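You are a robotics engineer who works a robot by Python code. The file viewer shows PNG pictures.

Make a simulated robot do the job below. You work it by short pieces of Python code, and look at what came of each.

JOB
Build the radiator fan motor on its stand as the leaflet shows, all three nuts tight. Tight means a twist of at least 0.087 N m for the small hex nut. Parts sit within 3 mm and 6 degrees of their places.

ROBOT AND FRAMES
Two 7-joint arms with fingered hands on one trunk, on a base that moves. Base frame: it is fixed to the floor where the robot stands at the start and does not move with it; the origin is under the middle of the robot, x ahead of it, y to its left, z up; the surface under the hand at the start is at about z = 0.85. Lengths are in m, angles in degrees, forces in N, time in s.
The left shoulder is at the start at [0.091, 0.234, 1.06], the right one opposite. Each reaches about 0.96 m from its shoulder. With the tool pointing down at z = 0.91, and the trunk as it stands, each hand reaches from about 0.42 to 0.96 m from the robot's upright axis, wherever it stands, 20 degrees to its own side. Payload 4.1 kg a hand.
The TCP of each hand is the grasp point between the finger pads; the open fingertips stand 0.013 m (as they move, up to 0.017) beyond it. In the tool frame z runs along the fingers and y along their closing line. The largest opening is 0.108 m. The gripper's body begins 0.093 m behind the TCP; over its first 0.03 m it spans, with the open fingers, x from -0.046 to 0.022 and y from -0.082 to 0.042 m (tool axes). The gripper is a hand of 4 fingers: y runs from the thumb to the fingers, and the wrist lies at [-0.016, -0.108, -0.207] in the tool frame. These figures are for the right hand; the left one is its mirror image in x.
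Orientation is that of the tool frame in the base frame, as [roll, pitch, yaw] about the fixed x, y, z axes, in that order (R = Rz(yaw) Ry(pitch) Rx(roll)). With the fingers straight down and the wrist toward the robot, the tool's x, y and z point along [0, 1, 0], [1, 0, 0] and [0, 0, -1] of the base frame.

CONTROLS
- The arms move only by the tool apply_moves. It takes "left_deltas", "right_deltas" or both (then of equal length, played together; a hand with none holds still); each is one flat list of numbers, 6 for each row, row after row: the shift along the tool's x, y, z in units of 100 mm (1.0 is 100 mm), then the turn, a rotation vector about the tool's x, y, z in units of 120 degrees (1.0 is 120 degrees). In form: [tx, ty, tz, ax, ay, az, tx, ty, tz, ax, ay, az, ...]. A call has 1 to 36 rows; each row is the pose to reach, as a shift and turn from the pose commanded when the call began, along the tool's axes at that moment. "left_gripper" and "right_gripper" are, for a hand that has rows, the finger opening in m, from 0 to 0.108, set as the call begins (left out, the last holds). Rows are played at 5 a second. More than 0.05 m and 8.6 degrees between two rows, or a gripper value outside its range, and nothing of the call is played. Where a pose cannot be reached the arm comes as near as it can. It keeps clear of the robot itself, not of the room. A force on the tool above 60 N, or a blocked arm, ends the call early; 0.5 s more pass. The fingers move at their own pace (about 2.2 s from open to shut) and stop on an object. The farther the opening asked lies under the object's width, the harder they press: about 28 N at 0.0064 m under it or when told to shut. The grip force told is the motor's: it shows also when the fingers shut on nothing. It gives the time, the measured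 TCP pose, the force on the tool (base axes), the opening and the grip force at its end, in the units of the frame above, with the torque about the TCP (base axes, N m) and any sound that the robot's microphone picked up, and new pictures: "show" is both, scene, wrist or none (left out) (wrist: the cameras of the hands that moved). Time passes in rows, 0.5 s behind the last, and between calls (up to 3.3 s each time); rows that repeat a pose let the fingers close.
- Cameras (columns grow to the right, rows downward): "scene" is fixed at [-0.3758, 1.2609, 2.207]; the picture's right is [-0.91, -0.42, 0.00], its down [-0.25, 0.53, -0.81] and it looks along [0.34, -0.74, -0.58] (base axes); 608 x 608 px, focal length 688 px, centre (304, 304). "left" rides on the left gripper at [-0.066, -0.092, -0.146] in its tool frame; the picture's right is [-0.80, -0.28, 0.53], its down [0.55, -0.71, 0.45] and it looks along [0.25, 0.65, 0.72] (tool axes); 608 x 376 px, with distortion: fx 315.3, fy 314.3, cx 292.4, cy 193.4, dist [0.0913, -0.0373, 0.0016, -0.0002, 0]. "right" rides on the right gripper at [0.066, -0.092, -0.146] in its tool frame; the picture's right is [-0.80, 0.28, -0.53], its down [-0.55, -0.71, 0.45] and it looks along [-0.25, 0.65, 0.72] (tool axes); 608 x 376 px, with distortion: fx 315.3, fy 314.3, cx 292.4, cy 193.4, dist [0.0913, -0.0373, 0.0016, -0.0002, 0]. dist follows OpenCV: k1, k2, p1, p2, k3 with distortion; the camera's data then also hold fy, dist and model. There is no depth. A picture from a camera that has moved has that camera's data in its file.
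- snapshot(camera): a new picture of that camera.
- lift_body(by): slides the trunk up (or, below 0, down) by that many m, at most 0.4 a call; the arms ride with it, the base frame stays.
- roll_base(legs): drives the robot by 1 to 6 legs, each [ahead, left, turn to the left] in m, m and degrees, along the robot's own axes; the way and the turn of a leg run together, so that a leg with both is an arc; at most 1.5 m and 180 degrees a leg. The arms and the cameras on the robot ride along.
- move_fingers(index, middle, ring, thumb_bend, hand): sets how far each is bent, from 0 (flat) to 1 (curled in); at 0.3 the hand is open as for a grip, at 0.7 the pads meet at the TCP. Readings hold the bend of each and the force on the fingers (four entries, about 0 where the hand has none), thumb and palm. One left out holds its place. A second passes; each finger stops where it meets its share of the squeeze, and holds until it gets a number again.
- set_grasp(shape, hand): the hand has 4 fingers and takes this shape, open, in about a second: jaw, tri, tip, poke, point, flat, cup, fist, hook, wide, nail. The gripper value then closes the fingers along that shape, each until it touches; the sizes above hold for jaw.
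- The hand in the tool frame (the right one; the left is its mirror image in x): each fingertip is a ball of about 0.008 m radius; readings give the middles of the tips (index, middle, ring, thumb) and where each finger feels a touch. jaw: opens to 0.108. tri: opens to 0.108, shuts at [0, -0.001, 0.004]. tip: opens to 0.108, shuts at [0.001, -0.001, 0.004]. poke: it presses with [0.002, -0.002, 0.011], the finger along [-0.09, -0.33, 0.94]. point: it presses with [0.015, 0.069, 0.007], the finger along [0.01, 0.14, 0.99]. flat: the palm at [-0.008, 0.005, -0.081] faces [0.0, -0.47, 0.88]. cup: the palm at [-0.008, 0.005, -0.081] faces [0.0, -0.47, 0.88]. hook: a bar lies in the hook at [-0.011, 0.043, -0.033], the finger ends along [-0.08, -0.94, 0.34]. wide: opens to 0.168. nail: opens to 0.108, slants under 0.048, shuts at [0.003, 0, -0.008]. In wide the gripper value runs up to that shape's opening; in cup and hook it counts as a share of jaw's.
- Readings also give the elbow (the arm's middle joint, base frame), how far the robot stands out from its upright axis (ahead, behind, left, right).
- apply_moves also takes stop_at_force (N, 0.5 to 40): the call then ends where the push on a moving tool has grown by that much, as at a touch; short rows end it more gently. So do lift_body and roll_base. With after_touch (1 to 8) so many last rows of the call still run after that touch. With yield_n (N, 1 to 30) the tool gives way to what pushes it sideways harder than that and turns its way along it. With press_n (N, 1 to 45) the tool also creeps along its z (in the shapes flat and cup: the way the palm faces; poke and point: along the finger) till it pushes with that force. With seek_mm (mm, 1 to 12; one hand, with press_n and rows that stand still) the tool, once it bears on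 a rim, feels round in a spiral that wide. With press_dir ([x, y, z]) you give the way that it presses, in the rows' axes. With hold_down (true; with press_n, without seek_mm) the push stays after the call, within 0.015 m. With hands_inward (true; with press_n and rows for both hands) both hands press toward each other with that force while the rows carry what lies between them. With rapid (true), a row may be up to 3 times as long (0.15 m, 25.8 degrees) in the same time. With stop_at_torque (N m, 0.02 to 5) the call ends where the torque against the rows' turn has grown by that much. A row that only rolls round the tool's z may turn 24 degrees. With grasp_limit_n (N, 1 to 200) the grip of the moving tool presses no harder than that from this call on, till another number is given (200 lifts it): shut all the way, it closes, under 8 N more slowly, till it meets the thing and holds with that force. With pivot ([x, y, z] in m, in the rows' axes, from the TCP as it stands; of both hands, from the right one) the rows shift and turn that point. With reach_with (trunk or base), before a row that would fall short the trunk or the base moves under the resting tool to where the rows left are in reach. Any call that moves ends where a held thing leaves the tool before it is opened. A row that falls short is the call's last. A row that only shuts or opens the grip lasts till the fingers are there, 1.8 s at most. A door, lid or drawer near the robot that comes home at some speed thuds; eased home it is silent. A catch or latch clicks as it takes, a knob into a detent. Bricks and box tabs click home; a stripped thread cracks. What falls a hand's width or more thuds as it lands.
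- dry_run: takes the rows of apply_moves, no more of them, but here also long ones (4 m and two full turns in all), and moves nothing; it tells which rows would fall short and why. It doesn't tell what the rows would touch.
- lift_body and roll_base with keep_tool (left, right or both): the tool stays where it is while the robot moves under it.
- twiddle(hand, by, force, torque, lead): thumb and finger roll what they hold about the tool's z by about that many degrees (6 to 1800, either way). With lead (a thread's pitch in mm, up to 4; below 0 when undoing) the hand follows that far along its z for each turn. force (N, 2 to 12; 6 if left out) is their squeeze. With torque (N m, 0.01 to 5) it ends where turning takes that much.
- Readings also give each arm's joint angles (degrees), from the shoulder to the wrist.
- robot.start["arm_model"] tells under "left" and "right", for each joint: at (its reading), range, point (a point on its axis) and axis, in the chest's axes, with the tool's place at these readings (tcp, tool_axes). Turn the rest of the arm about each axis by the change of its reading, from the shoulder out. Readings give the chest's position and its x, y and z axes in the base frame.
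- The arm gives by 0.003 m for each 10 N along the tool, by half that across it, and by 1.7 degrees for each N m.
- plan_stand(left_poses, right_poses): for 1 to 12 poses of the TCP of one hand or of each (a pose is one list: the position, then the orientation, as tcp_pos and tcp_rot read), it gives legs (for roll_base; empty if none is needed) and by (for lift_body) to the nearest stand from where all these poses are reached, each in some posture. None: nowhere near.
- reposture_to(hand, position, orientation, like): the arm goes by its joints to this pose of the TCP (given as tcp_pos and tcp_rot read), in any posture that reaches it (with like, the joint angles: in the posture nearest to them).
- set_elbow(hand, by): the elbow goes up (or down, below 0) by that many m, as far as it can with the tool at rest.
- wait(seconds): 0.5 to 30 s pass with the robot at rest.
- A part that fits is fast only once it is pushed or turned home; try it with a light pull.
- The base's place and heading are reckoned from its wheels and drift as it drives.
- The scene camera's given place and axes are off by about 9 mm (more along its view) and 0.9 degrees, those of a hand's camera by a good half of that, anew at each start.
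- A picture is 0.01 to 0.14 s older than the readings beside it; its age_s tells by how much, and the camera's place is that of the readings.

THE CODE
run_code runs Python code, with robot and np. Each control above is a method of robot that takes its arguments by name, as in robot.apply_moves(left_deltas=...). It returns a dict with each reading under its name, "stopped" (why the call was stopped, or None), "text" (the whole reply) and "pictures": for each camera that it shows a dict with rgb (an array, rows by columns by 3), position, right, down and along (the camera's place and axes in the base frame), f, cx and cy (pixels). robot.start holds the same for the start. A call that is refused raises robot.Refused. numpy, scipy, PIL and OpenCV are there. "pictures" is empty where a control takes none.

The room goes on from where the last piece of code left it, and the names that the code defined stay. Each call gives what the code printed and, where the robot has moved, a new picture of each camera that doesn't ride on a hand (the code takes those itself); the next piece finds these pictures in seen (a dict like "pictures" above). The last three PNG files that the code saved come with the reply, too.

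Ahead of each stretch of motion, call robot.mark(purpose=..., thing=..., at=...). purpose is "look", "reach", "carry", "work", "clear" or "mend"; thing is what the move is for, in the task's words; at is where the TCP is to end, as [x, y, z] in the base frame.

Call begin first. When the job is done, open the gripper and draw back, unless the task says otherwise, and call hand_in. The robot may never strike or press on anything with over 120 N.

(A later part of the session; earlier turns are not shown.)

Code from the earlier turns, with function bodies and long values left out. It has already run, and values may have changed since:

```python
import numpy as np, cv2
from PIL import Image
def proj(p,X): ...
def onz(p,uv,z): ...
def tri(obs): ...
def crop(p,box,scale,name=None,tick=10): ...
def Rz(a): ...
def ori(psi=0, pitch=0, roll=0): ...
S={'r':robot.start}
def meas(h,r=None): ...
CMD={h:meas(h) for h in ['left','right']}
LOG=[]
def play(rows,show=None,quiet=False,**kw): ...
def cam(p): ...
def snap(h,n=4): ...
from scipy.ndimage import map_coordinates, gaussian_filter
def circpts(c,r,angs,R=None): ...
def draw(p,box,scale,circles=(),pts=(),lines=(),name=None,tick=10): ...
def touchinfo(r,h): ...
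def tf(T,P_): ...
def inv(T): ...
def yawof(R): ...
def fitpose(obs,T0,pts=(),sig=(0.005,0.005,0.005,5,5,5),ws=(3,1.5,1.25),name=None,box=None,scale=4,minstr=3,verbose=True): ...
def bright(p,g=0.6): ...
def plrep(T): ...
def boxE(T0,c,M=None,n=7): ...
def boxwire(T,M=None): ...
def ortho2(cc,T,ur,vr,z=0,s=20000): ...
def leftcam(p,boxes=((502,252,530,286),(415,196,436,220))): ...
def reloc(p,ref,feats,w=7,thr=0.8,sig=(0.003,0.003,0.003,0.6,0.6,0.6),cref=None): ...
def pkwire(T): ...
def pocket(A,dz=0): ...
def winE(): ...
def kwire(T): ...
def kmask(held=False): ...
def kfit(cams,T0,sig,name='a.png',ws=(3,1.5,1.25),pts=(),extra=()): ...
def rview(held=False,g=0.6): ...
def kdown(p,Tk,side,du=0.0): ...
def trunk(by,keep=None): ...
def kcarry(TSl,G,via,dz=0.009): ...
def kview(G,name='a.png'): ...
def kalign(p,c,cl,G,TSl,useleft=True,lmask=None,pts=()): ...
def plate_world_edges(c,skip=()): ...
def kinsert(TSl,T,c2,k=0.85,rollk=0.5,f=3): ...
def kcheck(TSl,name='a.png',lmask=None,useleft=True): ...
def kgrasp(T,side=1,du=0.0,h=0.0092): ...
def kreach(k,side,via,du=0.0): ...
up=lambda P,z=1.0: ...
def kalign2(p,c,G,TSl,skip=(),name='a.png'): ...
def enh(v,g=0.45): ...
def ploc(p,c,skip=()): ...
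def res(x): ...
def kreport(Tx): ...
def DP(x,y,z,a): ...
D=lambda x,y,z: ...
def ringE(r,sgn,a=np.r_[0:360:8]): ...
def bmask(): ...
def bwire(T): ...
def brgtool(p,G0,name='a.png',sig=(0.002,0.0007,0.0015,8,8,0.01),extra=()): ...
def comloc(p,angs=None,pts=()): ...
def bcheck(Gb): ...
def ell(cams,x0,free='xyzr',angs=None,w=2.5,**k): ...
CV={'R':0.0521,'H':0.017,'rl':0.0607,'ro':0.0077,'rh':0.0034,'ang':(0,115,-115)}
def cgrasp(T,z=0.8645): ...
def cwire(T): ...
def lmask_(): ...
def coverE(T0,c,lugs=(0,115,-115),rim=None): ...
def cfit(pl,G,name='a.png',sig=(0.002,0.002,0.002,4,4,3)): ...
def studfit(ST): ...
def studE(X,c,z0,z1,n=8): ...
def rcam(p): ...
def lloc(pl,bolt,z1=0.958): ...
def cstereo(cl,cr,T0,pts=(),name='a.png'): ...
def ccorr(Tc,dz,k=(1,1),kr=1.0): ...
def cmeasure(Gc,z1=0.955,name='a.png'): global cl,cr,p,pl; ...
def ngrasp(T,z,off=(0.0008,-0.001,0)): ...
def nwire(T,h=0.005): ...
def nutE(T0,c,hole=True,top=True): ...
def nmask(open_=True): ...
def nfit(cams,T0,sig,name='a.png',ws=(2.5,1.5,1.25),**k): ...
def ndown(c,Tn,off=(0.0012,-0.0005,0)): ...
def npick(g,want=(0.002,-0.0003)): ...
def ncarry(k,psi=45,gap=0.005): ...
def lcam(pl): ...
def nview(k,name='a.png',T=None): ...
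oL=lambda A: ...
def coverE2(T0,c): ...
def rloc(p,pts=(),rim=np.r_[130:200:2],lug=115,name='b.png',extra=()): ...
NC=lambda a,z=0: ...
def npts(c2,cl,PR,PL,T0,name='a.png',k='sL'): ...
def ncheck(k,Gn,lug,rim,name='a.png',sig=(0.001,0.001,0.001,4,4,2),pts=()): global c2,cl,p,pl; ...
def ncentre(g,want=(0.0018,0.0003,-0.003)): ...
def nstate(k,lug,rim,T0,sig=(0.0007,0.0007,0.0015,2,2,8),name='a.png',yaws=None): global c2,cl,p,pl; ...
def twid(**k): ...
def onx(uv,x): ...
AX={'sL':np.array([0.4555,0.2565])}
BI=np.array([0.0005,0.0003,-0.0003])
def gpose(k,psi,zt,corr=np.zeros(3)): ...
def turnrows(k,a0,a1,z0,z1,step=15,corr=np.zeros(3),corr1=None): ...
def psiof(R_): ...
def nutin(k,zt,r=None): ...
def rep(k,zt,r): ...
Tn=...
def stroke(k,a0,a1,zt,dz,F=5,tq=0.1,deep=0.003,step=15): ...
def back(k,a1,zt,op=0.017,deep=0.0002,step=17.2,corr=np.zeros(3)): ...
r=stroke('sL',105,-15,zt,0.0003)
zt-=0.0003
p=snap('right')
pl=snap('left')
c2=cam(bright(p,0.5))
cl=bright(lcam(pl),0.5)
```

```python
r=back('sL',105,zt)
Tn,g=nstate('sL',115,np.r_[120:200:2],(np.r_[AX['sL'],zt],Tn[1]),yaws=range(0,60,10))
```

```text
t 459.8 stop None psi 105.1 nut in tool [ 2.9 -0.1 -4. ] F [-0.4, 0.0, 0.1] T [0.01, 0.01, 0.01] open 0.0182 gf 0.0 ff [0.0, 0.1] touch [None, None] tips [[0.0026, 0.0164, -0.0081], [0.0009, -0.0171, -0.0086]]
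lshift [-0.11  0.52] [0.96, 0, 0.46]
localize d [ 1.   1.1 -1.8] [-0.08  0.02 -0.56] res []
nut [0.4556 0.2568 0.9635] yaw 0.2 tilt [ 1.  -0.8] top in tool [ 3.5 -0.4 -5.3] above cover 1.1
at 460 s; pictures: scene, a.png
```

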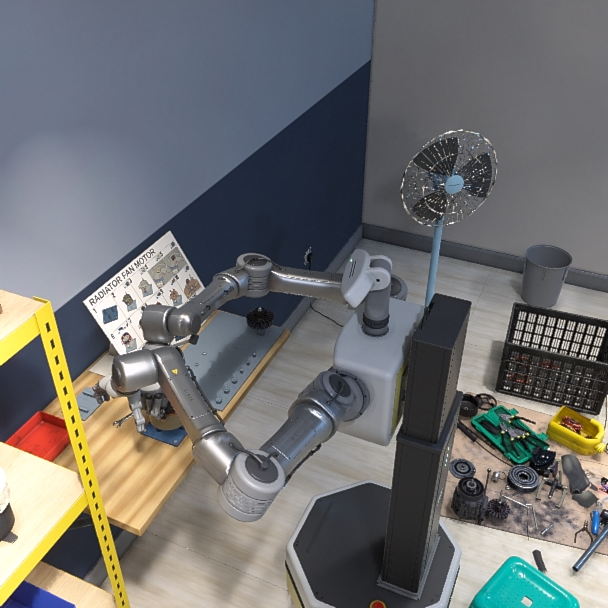

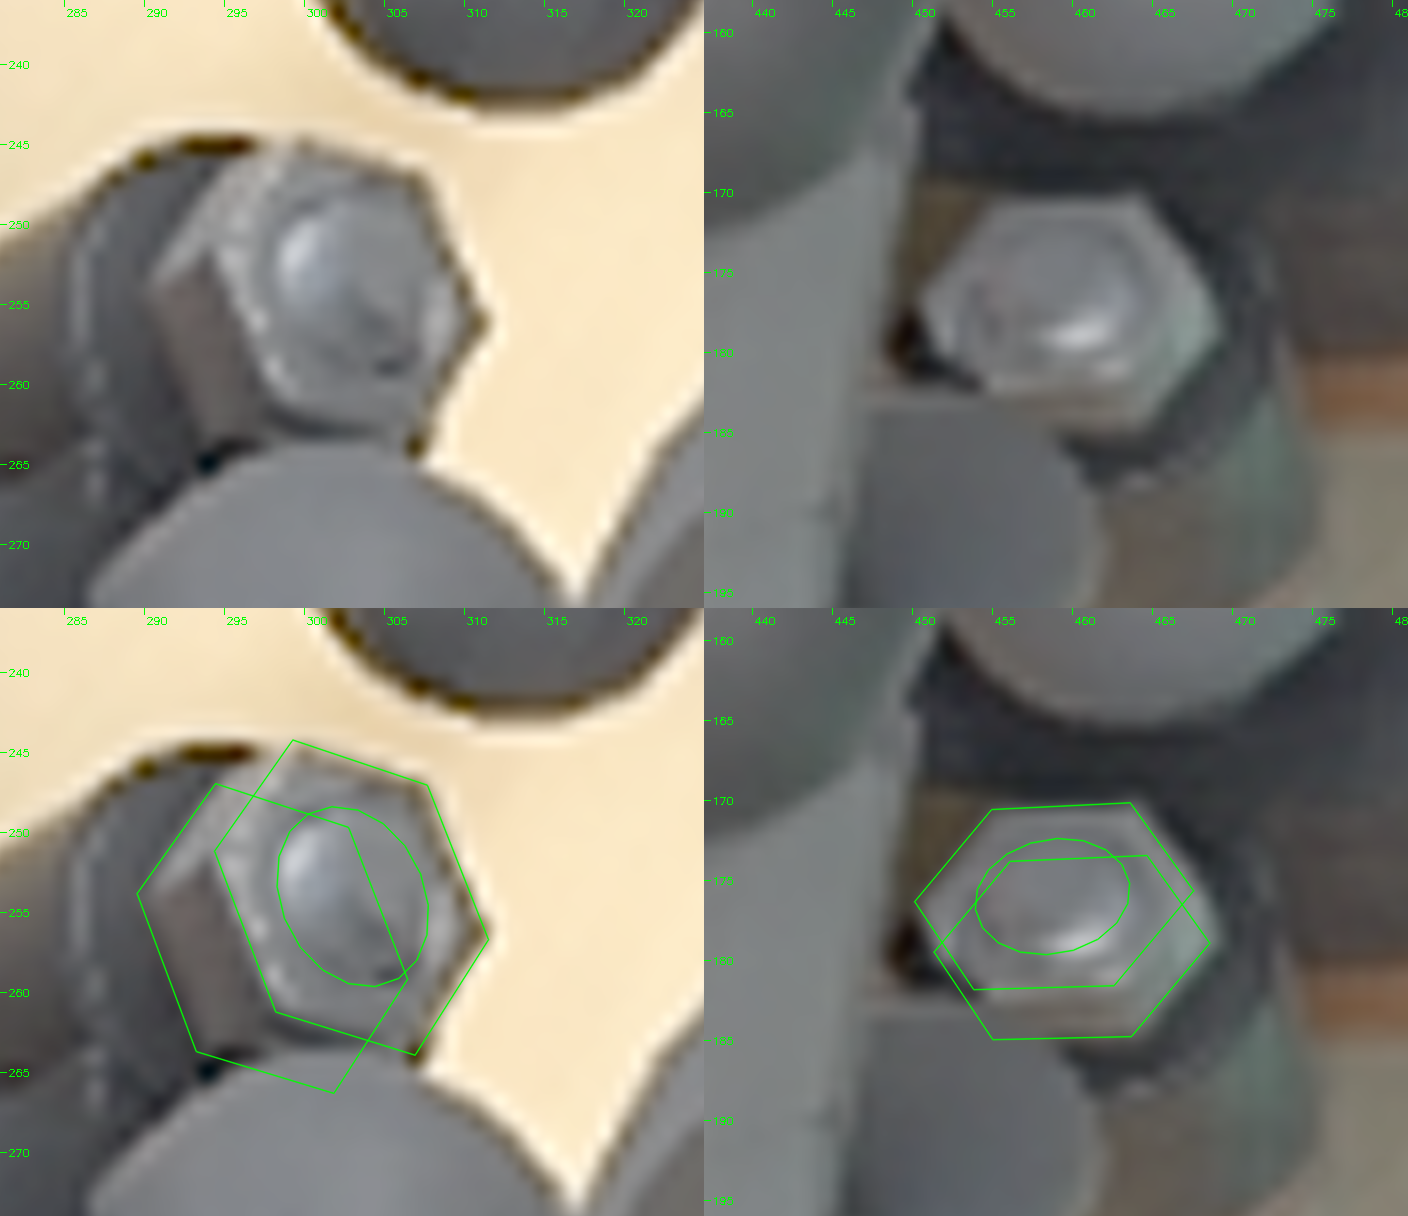

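```python
zt=0.9634
for i in range(2):
    r=stroke('sL',105,-15,zt,0.0003,F=5,tq=0.1,deep=0.002); zt-=0.0003
    if r['stopped']: break
    r=back('sL',105,zt)
if not r['stopped']: Tn,g=nstate('sL',115,np.r_[120:200:2],(np.r_[AX['sL'],zt],Tn[1]),yaws=range(0,60,10))
```

```text
t 463.8 stop None psi -15.0 nut in tool [ 0.9  0.1 -3.1] F [0.0, 2.6, 4.0] T [0.01, 0.03, 0.0] open 0.0007 gf 5.2 ff [4.5, 5.4] touch [[0.0018, 0.0035, -0.0029], [0.0014, -0.0041, -0.0026]] tips [[0.0023, 0.0058, -0.0084], [0.0019, -0.0087, -0.0088]]
t 467.9 stop None psi 105.2 nut in tool [ 3.1  0.3 -3.1] F [-0.2, 0.3, 1.3] T [0.04, 0.02, 0.02] open 0.0171 gf 0.1 ff [0.1, 0.0] touch [None, None] tips [[0.0014, 0.0158, -0.007], [0.0019, -0.0172, -0.0091]]
t 471.9 stop None psi -14.7 nut in tool [ 2.  -1.3 -2.8] F [1.0, 0.6, 3.7] T [0.04, -0.01, 0.01] open 0.0019 gf 5.4 ff [6.2, 6.8] touch [[0.0019, 0.0031, -0.0032], [0.0007, -0.0058, -0.0032]] tips [[0.0039, 0.005, -0.0089], [0.0021, -0.0095, -0.0102]]
t 475.2 stop None psi 105.1 nut in tool [ 2.6  0.8 -2.9] F [-0.2, -0.1, -0.8] T [0.01, 0.0, -0.04] open 0.0165 gf 0.1 ff [0.0, 0.0] touch [None, None] tips [[0.0013, 0.0176, -0.0062], [0.0015, -0.0163, -0.0085]]
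lshift [0.   0.32] [0.98, 0, 0.5]
localize d [ 1.1  2.3 -1.4] [-0.06  0.06 -0.74] res []
nut [0.4553 0.2564 0.9638] yaw 19.9 tilt [ 2.7 -1.2] top in tool [ 4.4 -0.6 -5.1] above cover 1.4
at 475 s; pictures: scene, a.png
```

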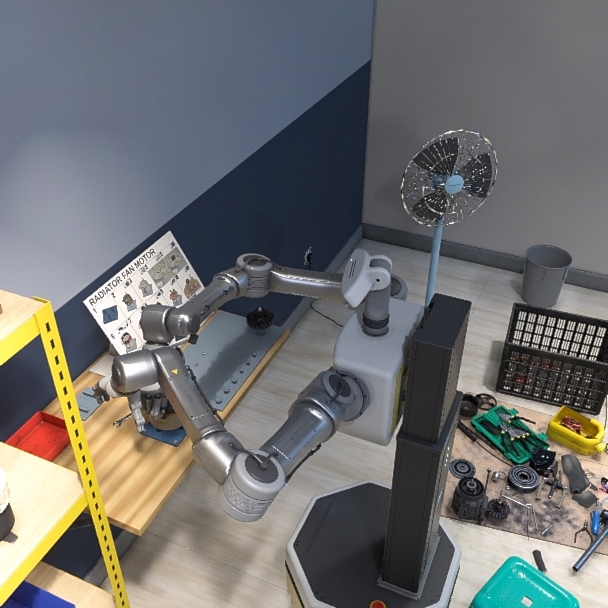

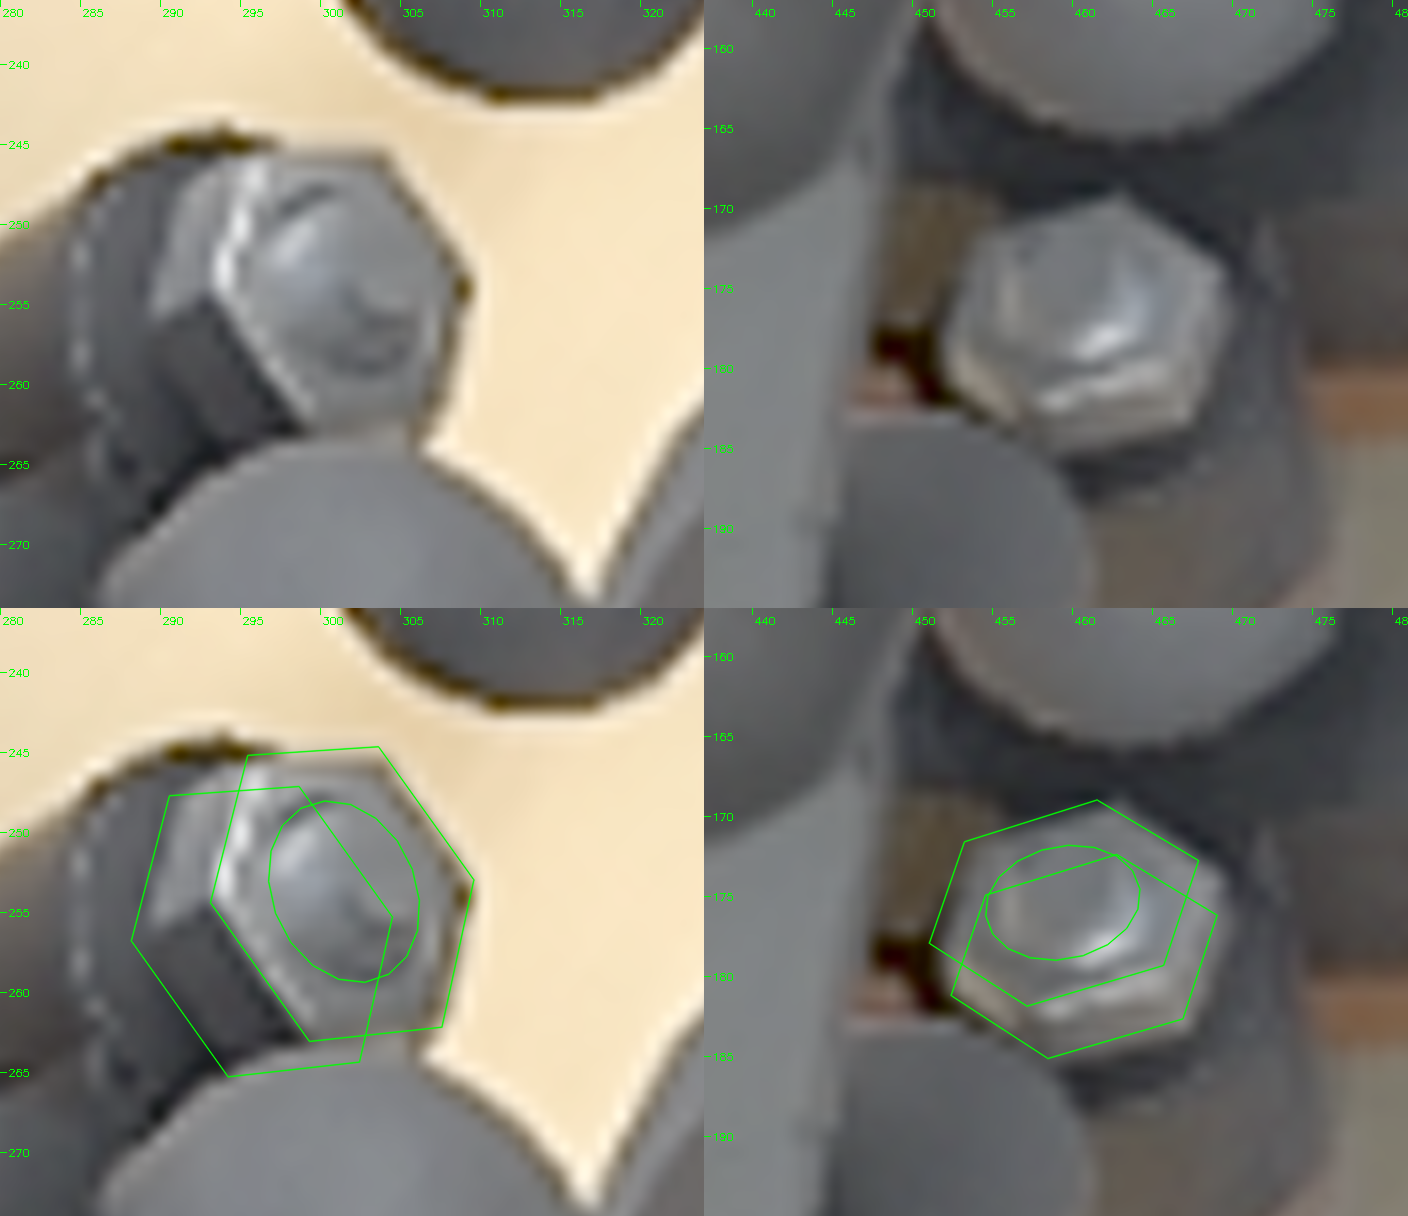

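```python
p0,R_=CMD['right']
robot.mark(purpose='work',thing='first nut',at=[0.456,0.257,0.970])
r=play({'right':[(p0+[0,0,0.006],R_),(p0+[0,0,0.016],R_),(p0+[0,0,0.025],R_)]},quiet=True)
r=robot.set_grasp(shape='tip',hand='right'); S['r']=r; LOG.append(r); touchinfo(r,'right')
p1=CMD['right'][0]; P2=np.r_[AX['sL'],0.9765]-R_@np.array([0.001,-0.0005,0])-BI
ps=[(p1+(P2-p1)*t,R_) for t in (0.03,0.08,0.15,0.25,0.4,0.55,0.7,0.85,1.0)]
r=play({'right':ps},quiet=True,right_gripper=0.019); rep('sL',0.963,r); touchinfo(r,'right')
p=snap('right'); pl=snap('left'); c2=cam(bright(p,0.5)); cl=bright(lcam(pl),0.5)
Image.fromarray(np.hstack([crop(c2,(245,205,345,305),8,tick=10),crop(cl,(410,125,510,225),8,tick=10)])).save('a.png')
```

```text
 tips [[-0.0007, 0.0616, 0.0028], [-0.0101, -0.0038, -0.0505], [-0.0269, -0.0079, -0.0609], [-0.0073, -0.0592, 0.0021]] ff [0.1, 0.0, 0.0, 0.0, 0.1, 0.0] bend [0.3, 0.93, 0.95, 0.28]
t 481.5 stop None psi 104.9 nut in tool [ 2.2  1.6 13.4] F [0.0, -0.7, 0.0] T [-0.01, 0.01, 0.01] open 0.0183 gf 0.1 ff [0.0, 0.1] touch [None, None] tips [[0.0002, 0.0173, 0.0039], [-0.0016, -0.0187, 0.0034]]
 tips [[0.0002, 0.0173, 0.0039], [-0.0093, -0.0038, -0.0508], [-0.0268, -0.0086, -0.0593], [-0.0016, -0.0187, 0.0034]] ff [0.0, 0.0, 0.0, 0.0, 0.1, 0.1] bend [0.63, 0.93, 0.95, 0.64]
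lshift [-0.25  0.49] [0.95, 0, 0.52]
at 482 s; pictures: scene, a.png
```

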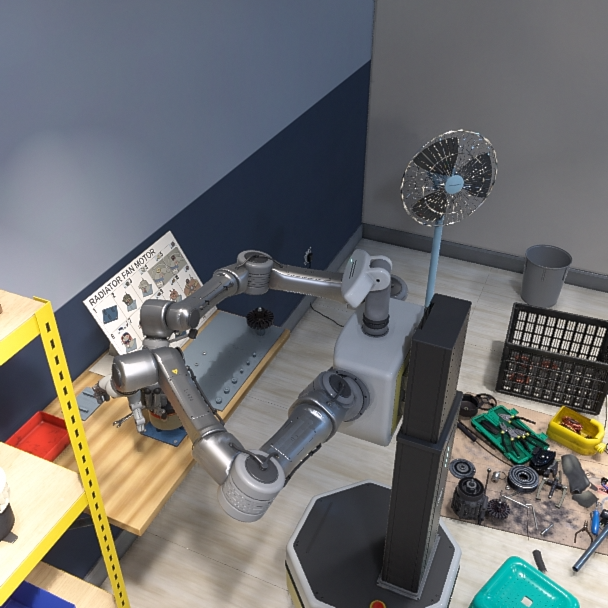

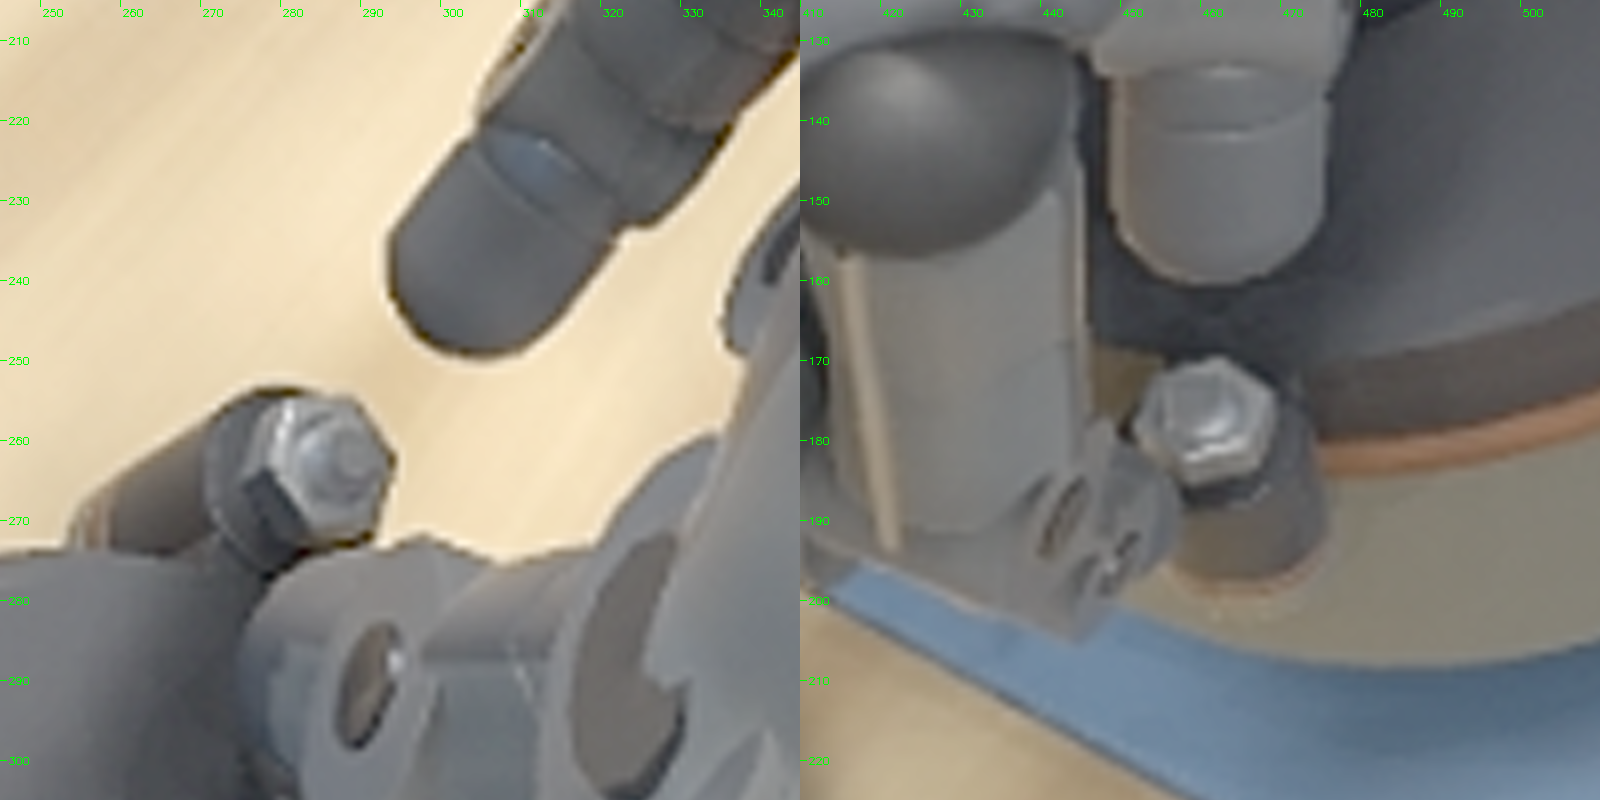

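```python
c2=bright(cam(p),0.6); cl=bright(lcam(pl),0.5)
Image.fromarray(np.hstack([crop(c2,(264,246,300,282),22,tick=5),crop(cl,(444,162,480,198),22,tick=5)])).save('a.png')
```

```text
lshift [-0.25  0.49] [0.95, 0, 0.52]
at 482 s; pictures: a.png
```

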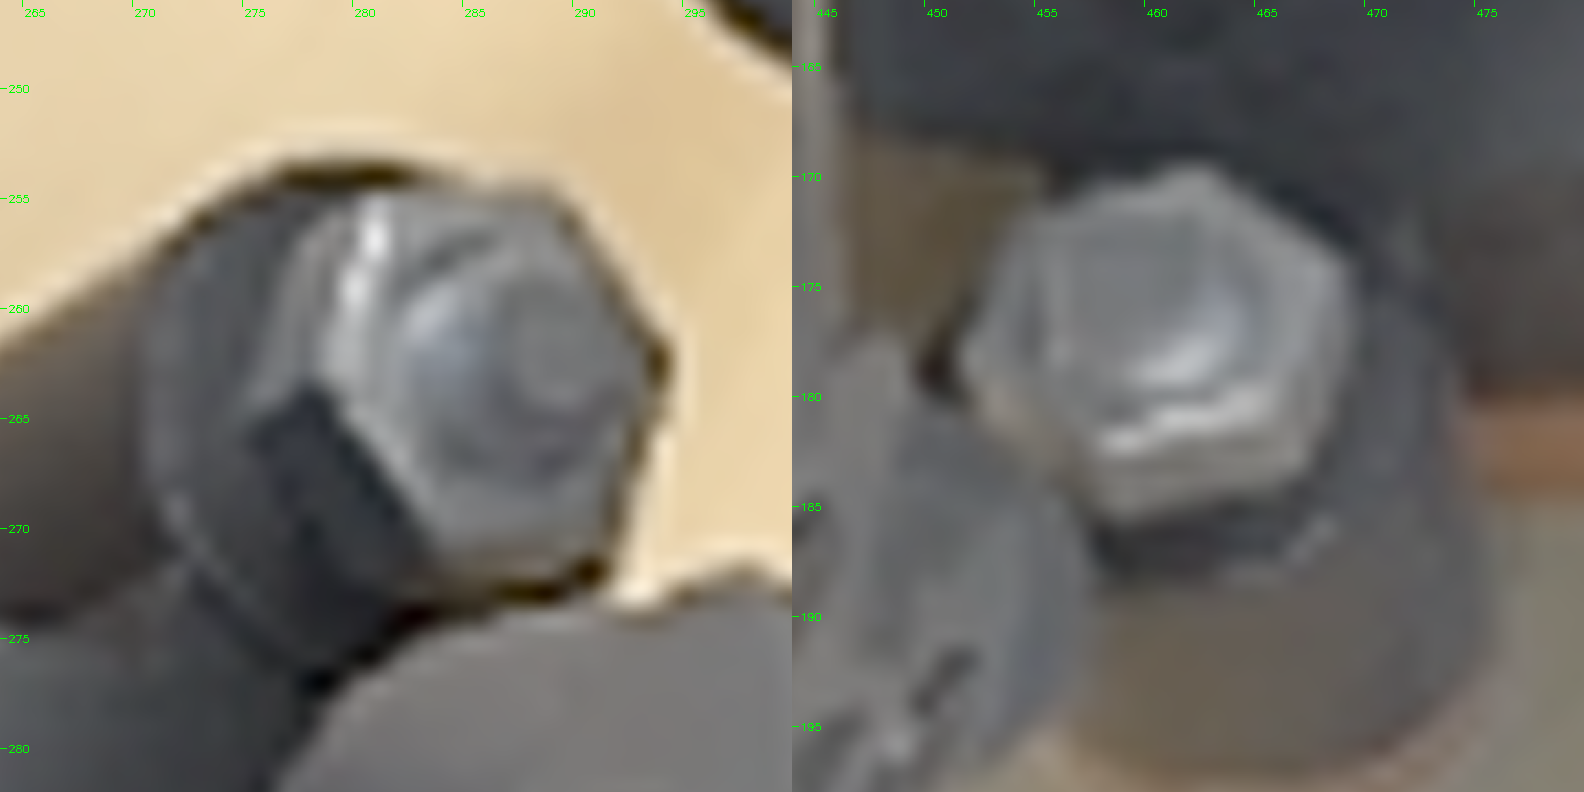

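```python
def ngap(c2,cl,uR,uL,yaw,lug=115,name='a.png',zt=0.963,box=18):
    """shift right cam's principal point so that the nut found by the left cam matches; fit nut, lug"""
    out=[]; ims=[]
    for q,u in ((c2,uR),(cl,uL)):
        if q is None: continue
        q=dict(q); q['emask']=q.get('emask')
        X=onz(q,np.array([u],float),zt)[0]
        T=fitpose([(q,nutE((X,Rz(yaw)),q,hole=False))],(X,Rz(yaw)),sig=(0.001,0.001,1e-5,0.01,0.01,5),ws=(1.5,1.25),minstr=5,verbose=False)
        lines=nwire(T)[:2]
        for gp in (0,0.0015): lines.append(circpts((T[0][0],T[0][1],zt-0.005-gp),CV['ro'],np.r_[0:361:10]))
        b=(u[0]-box,u[1]-box,u[0]+box,u[1]+box); b=tuple(int(v) for v in b); ims.append(draw(q,b,22,lines=lines,tick=5)); out.append(T); print(T[0].round(4),round(yawof(T[1])%60,1))
    Image.fromarray(np.hstack(ims)).save(name); return out
o=ngap(c2,cl,(286.2,263.1),(460.4,176.2),20)
print(tri([c2,cl],[(286.2,263.1),(460.4,176.2)]) if True else '')
```

```text
[0.4554 0.2556 0.963 ] 17.8
[0.4548 0.2561 0.963 ] 17.8
Traceback (most recent call last):
  File "code283", line 14, in <module>
    print(tri([c2,cl],[(286.2,263.1),(460.4,176.2)]) if True else '')
          ~~~^^^^^^^^^^^^^^^^^^^^^^^^^^^^^^^^^^^^^^^
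TypeError: tri() takes 1 positional argument but 2 were given
at 482 s; pictures: a.png
```

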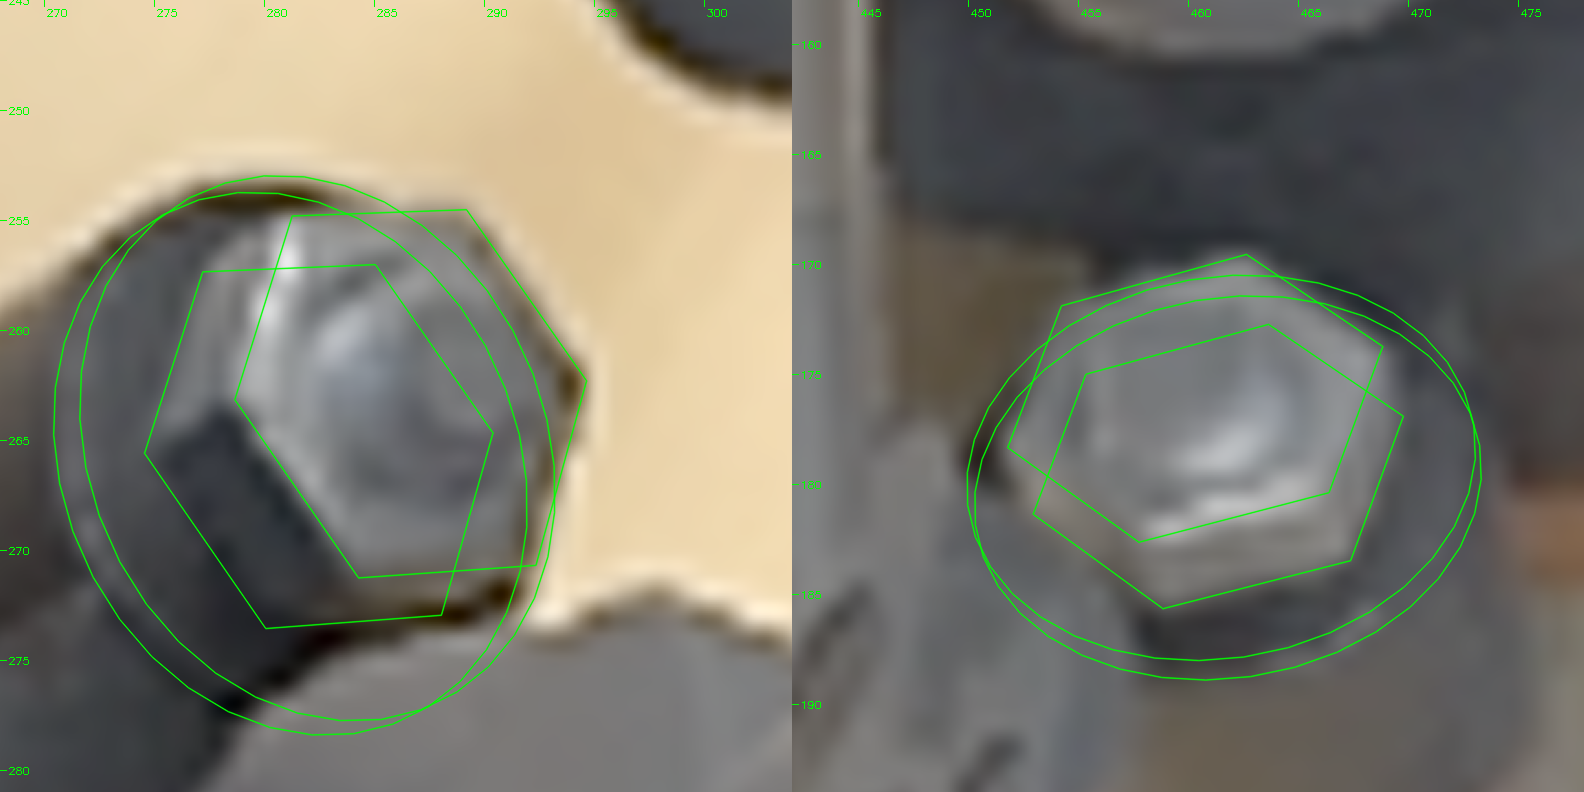

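```python
g=tf(inv(c2['T']),o[0][0])[0]; print('nut in tool (vision)',(g*1000).round(1))
p_,R_=meas('right',S['r']); print('axis in reported frame',(p_+R_@g).round(4), 'cmd frame',(CMD['right'][0]+R_@g).round(4))
AX['sL']=np.array([0.4552,0.2560]); BI=np.array([0.0002,0.0003,0.0]); GW=np.array([-0.0003,-0.0005,0.0]); ZG=0.9693
print(gpose('sL',105,ZG)[0].round(4),CMD['right'][0].round(4))
```

```text
nut in tool (vision) [ 2.8  1.1 14.3]
axis in reported frame [0.4546 0.2555 0.9624] cmd frame [0.4528 0.2573 0.9625]
[0.4546 0.2561 0.9693] [0.4558 0.2569 0.9768]
at 482 s; pictures: none, as the robot has not moved
```

```python
CX={'sL':([-15,105],[[0,0,0],[0.0013,0.0002,0]])}
def gpose(k,psi,zt,corr=np.zeros(3)):
    R_=ori(psi,0); a,c=CX.get(k,([0,1],[[0,0,0],[0,0,0]])); c=np.array(c,float); cc=np.array([np.interp(psi,a,c[:,i]) for i in range(3)])
    return (np.r_[AX[k],zt]-R_@(GW-cc)-BI+corr,R_)
def look(k,zt,yaw=None,name='a.png',left=True):
    """nut position in the tool frame from the right camera, nut yaw"""
    global p,pl,c2,cl
    p=snap('right'); c2=bright(cam(p),0.6); cams=[c2]
    if left: pl=snap('left'); cl=bright(lcam(pl),0.5); cams.append(cl)
    tips=S['r']['right_fingertips']; ims=[]; out=[]
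    for q in cams:
        m=np.full((376,608),255,np.uint8)
        for t_,dirn in ((tips[0],(0,0.35,-0.93)),(tips[3],(0,-0.55,-0.83))):
            for s_ in np.arange(0,0.03,0.004):
                X=tf(c2['T'],np.array(t_)+s_*np.array(dirn))[0]; u=proj(q,X)[0]; rad=np.linalg.norm(proj(q,X+(0.0078+0.12*s_)*q['down'])[0]-u); cv2.circle(m,tuple(int(v) for v in u.round()),int(rad+0.5),0,-1)
        q['emask']=m; best=None
        for dx,dy in [(a,b) for a in (-1.2,0,1.2) for b in (-1.2,0,1.2)]:
          for y in (range(0,60,12) if yaw is None else [yaw]):
            X=np.r_[AX[k]+np.array([dx,dy])*1e-3,zt]
            try: T=fitpose([(q,nutE((X,Rz(y)),q,hole=False))],(X,Rz(y)),sig=(0.001,0.001,1e-5,0.01,0.01,6),ws=(1.5,1.25),minstr=5,verbose=False)
            except Exception: continue
            sc=0; gr=q['rgb'].mean(2)
            for ed in nutE(T,q,hole=False):
                uv=proj(q,tf(T,ed['P'])); n=proj(q,tf(T,ed['P']+ed['T']))-uv; n=np.c_[-n[:,1],n[:,0]]/np.linalg.norm(n,axis=1,keepdims=True)
                f=lambda w:map_coordinates(gr,[w[:,1],w[:,0]],order=1); ui=uv.round().astype(int); sc+=(np.minimum(np.abs(f(uv+0.7*n)-f(uv-0.7*n)),30)*(m[ui[:,1],ui[:,0]]>0)).sum()
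            if best is None or sc>best[0]: best=(sc,T)
        T=best[1] if best else (np.r_[AX[k],zt],Rz(0)); out.append(T); u=proj(q,T[0])[0].round().astype(int); bx=(u[0]-22,u[1]-18,u[0]+20,u[1]+20)
        print('nut',T[0].round(4),'yaw %.1f'%(yawof(T[1])%60),'in tool',(tf(inv(c2['T']),T[0])[0]*1000).round(1),'score',best and round(best[0]))
        ims.append(np.vstack([crop(q,bx,16,tick=5),draw(q,bx,16,lines=nwire(T)[:2]+[circpts((T[0][0],T[0][1],zt-0.005),CV['ro'],np.r_[0:361:10])],tick=5)]))
    Image.fromarray(np.hstack(ims)).save(name); return out
Pg=gpose('sL',105,ZG); p0=CMD['right'][0]
r=play({'right':[(np.r_[Pg[0][:2],p0[2]-0.003],Pg[1]),(Pg[0]+[0,0,0.0015],Pg[1]),Pg]},quiet=True,stop_at_force=4); rep('sL',0.9636,r)
o=look('sL',0.9636)
```

```text
t 482.6 stop None psi 104.9 nut in tool [-0.7  0.   7.4] F [-0.4, -0.7, 4.1] T [-0.13, 0.01, -0.03] open 0.0182 gf 0.1 ff [0.1, 0.3] touch [None, [0.0029, -0.0201, 0.0133]] tips [[0.0002, 0.0173, 0.0039], [-0.0001, -0.0172, 0.0031]]
lshift [-0.41  0.41] [0.95, 0.44, 0.44]
nut [0.4548 0.2558 0.9636] yaw 14.3 in tool [0.3 0.6 7.9] score 903
nut [0.4544 0.2563 0.9636] yaw 8.6 in tool [0.5 1.2 7.9] score 696
at 483 s; pictures: scene, a.png
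```

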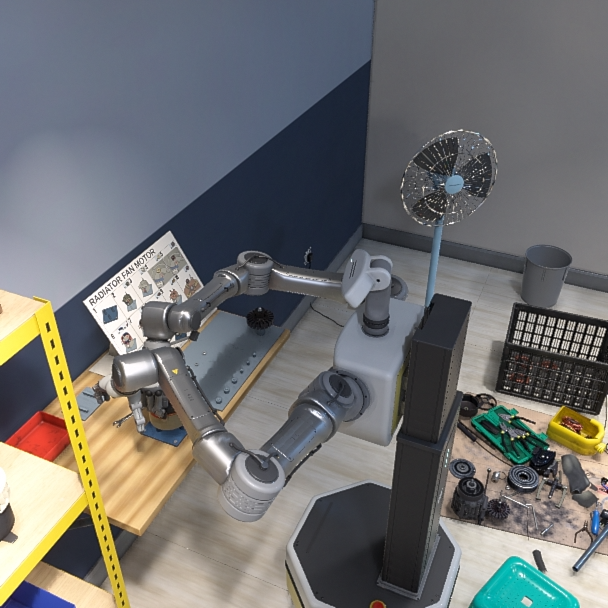

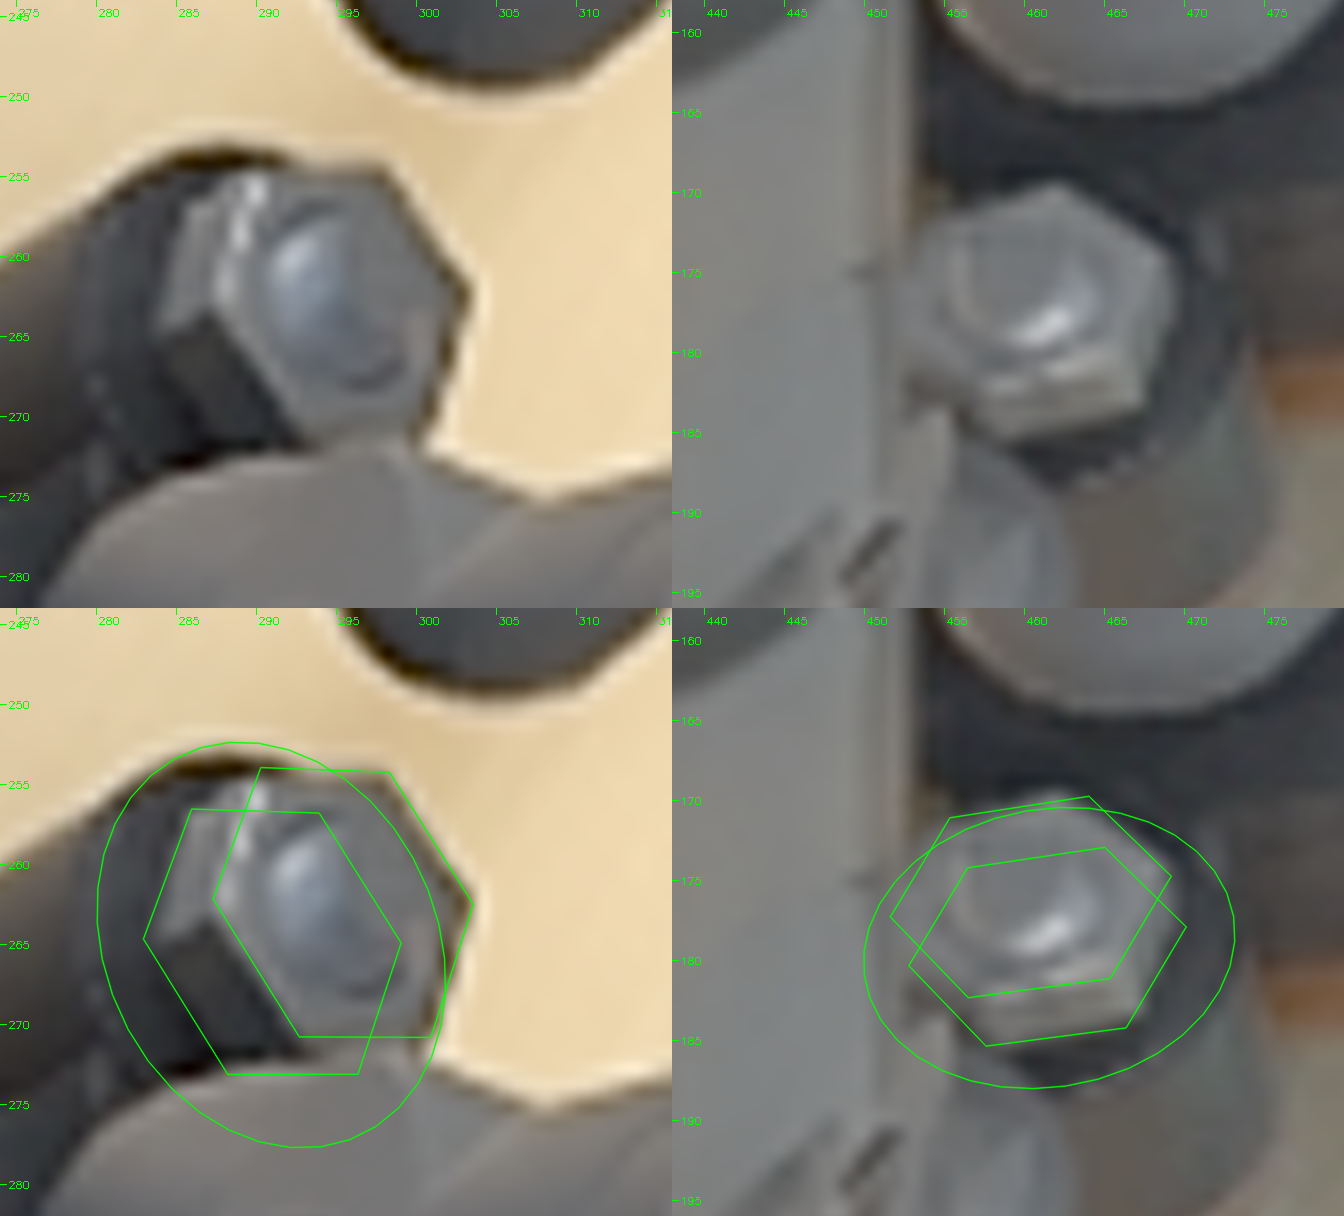

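```python
AX['sL']=np.array([0.4549,0.2561]); ZG=0.9707
def stroke(k,a0,a1,z,F=4,tq=0.1,step=15,dz=0.001):
    P1=gpose(k,a0,z); ps=[P1,P1,P1]+turnrows(k,a0,a1,z,z-dz,step=step)
    r=play({'right':ps},quiet=True,right_gripper=0.0,grasp_limit_n=F,stop_at_torque=tq); rep(k,0.9626,r); return r
def back(k,a1,z,op=0.017,step=17.2,up=0.002):
    a0=psiof(CMD['right'][1]); rows=turnrows(k,a0,a1,z,z,step=step); n=len(rows)
    rows=[(P+[0,0,up*min(1,(n-1-i)/2)],R_) for i,(P,R_) in enumerate(rows)]
    ps=[CMD['right'],gpose(k,a0,z+up*0.5)]+rows
    r=play({'right':ps},quiet=True,right_gripper=op); rep(k,0.9626,r); return r
r=stroke('sL',105,-15,ZG,F=4)
```

```text
t 486.1 stop None psi -15.0 nut in tool [-0.9 -2.1  9.6] F [-0.8, 0.0, 6.0] T [0.01, -0.02, 0.0] open 0.001 gf 4.3 ff [3.8, 5.3] touch [[0.0012, 0.0025, 0.0083], [0.0008, -0.0062, 0.0095]] tips [[0.002, 0.0035, 0.0033], [0.0018, -0.0049, 0.0018]]
at 486 s; pictures: scene
```

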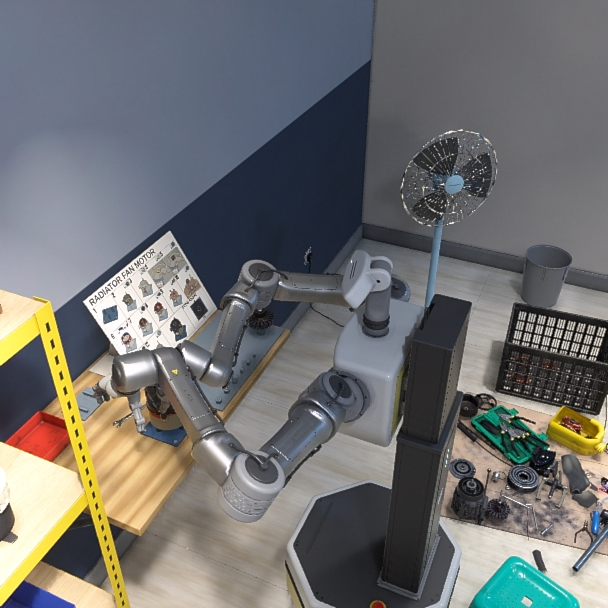

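```python
p=snap('right'); pl=snap('left'); print(r['text'][r['text'].find('right_tcp'):])
c2=cam(bright(p,0.5)); cl=bright(lcam(pl),0.5)
L=[]
for t_ in (r['right_fingertips'][0],r['right_fingertips'][3]):
    X=tf(c2['T'],np.array(t_))[0]; a=np.radians(np.r_[0:361:10]); d=X-c2['position']; d/=np.linalg.norm(d); e1=np.cross(d,c2['down']); e1/=np.linalg.norm(e1); e2=np.cross(d,e1); L.append(X+0.008*(np.outer(np.cos(a),e1)+np.outer(np.sin(a),e2)))
Image.fromarray(np.hstack([crop(c2,(255,225,335,305),10,tick=10),draw(c2,(255,225,335,305),10,lines=L+nwire((np.r_[AX['sL'],0.9633],Rz(0)))[:2],tick=10)])).save('a.png')
```

```text
right_tcp_pos: [0.4569, 0.2561, 0.9722]
right_tcp_rot: [179.8, -0.3, 75.0]
right_force: [-0.8, 0.0, 6.0]
right_wrist_torque: [0.01, -0.02, 0.0]
right_opening: 0.001
right_gripper_force: 4.3
right_shape: tip
right_bend: [0.71, 0.98, 1.0, 0.72]
right_finger forces: [3.8, 0.0, 0.1, 0.1, 5.3, 0.1]
right_fingertips: [[0.002, 0.0035, 0.0033], [-0.009, -0.0039, -0.0585], [-0.027, -0.0059, -0.0664], [0.0018, -0.0049, 0.0018]]
right_touch: [[0.0012, 0.0025, 0.0083], -, -, [0.0008, -0.0062, 0.0095]]
right_joint angles: [116.4, -6.7, -73.5, 75.8, 75.1, -101.9, 118.4]
right_elbow: [0.3481, -0.0784, 1.174]
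right joints allow a turn about the tool's z of: [0.0, -160.0]
trunk travel left (down, up): [-0.554, 0.386]
robot x, y, heading: [-0.0406, -0.0697, -0.0]
stands out: [0.593, 0.289, 0.682, 0.319]
chest position: [-0.0377, -0.0681, 1.0458]
chest axes: [[1.0, -0.0009, -0.0025], [0.0009, 1.0, -0.0032], [0.0026, 0.0032, 1.0]]
lshift [0.02 0.19] [0.28, 0.98, 0.92]
at 486 s; pictures: a.png
```

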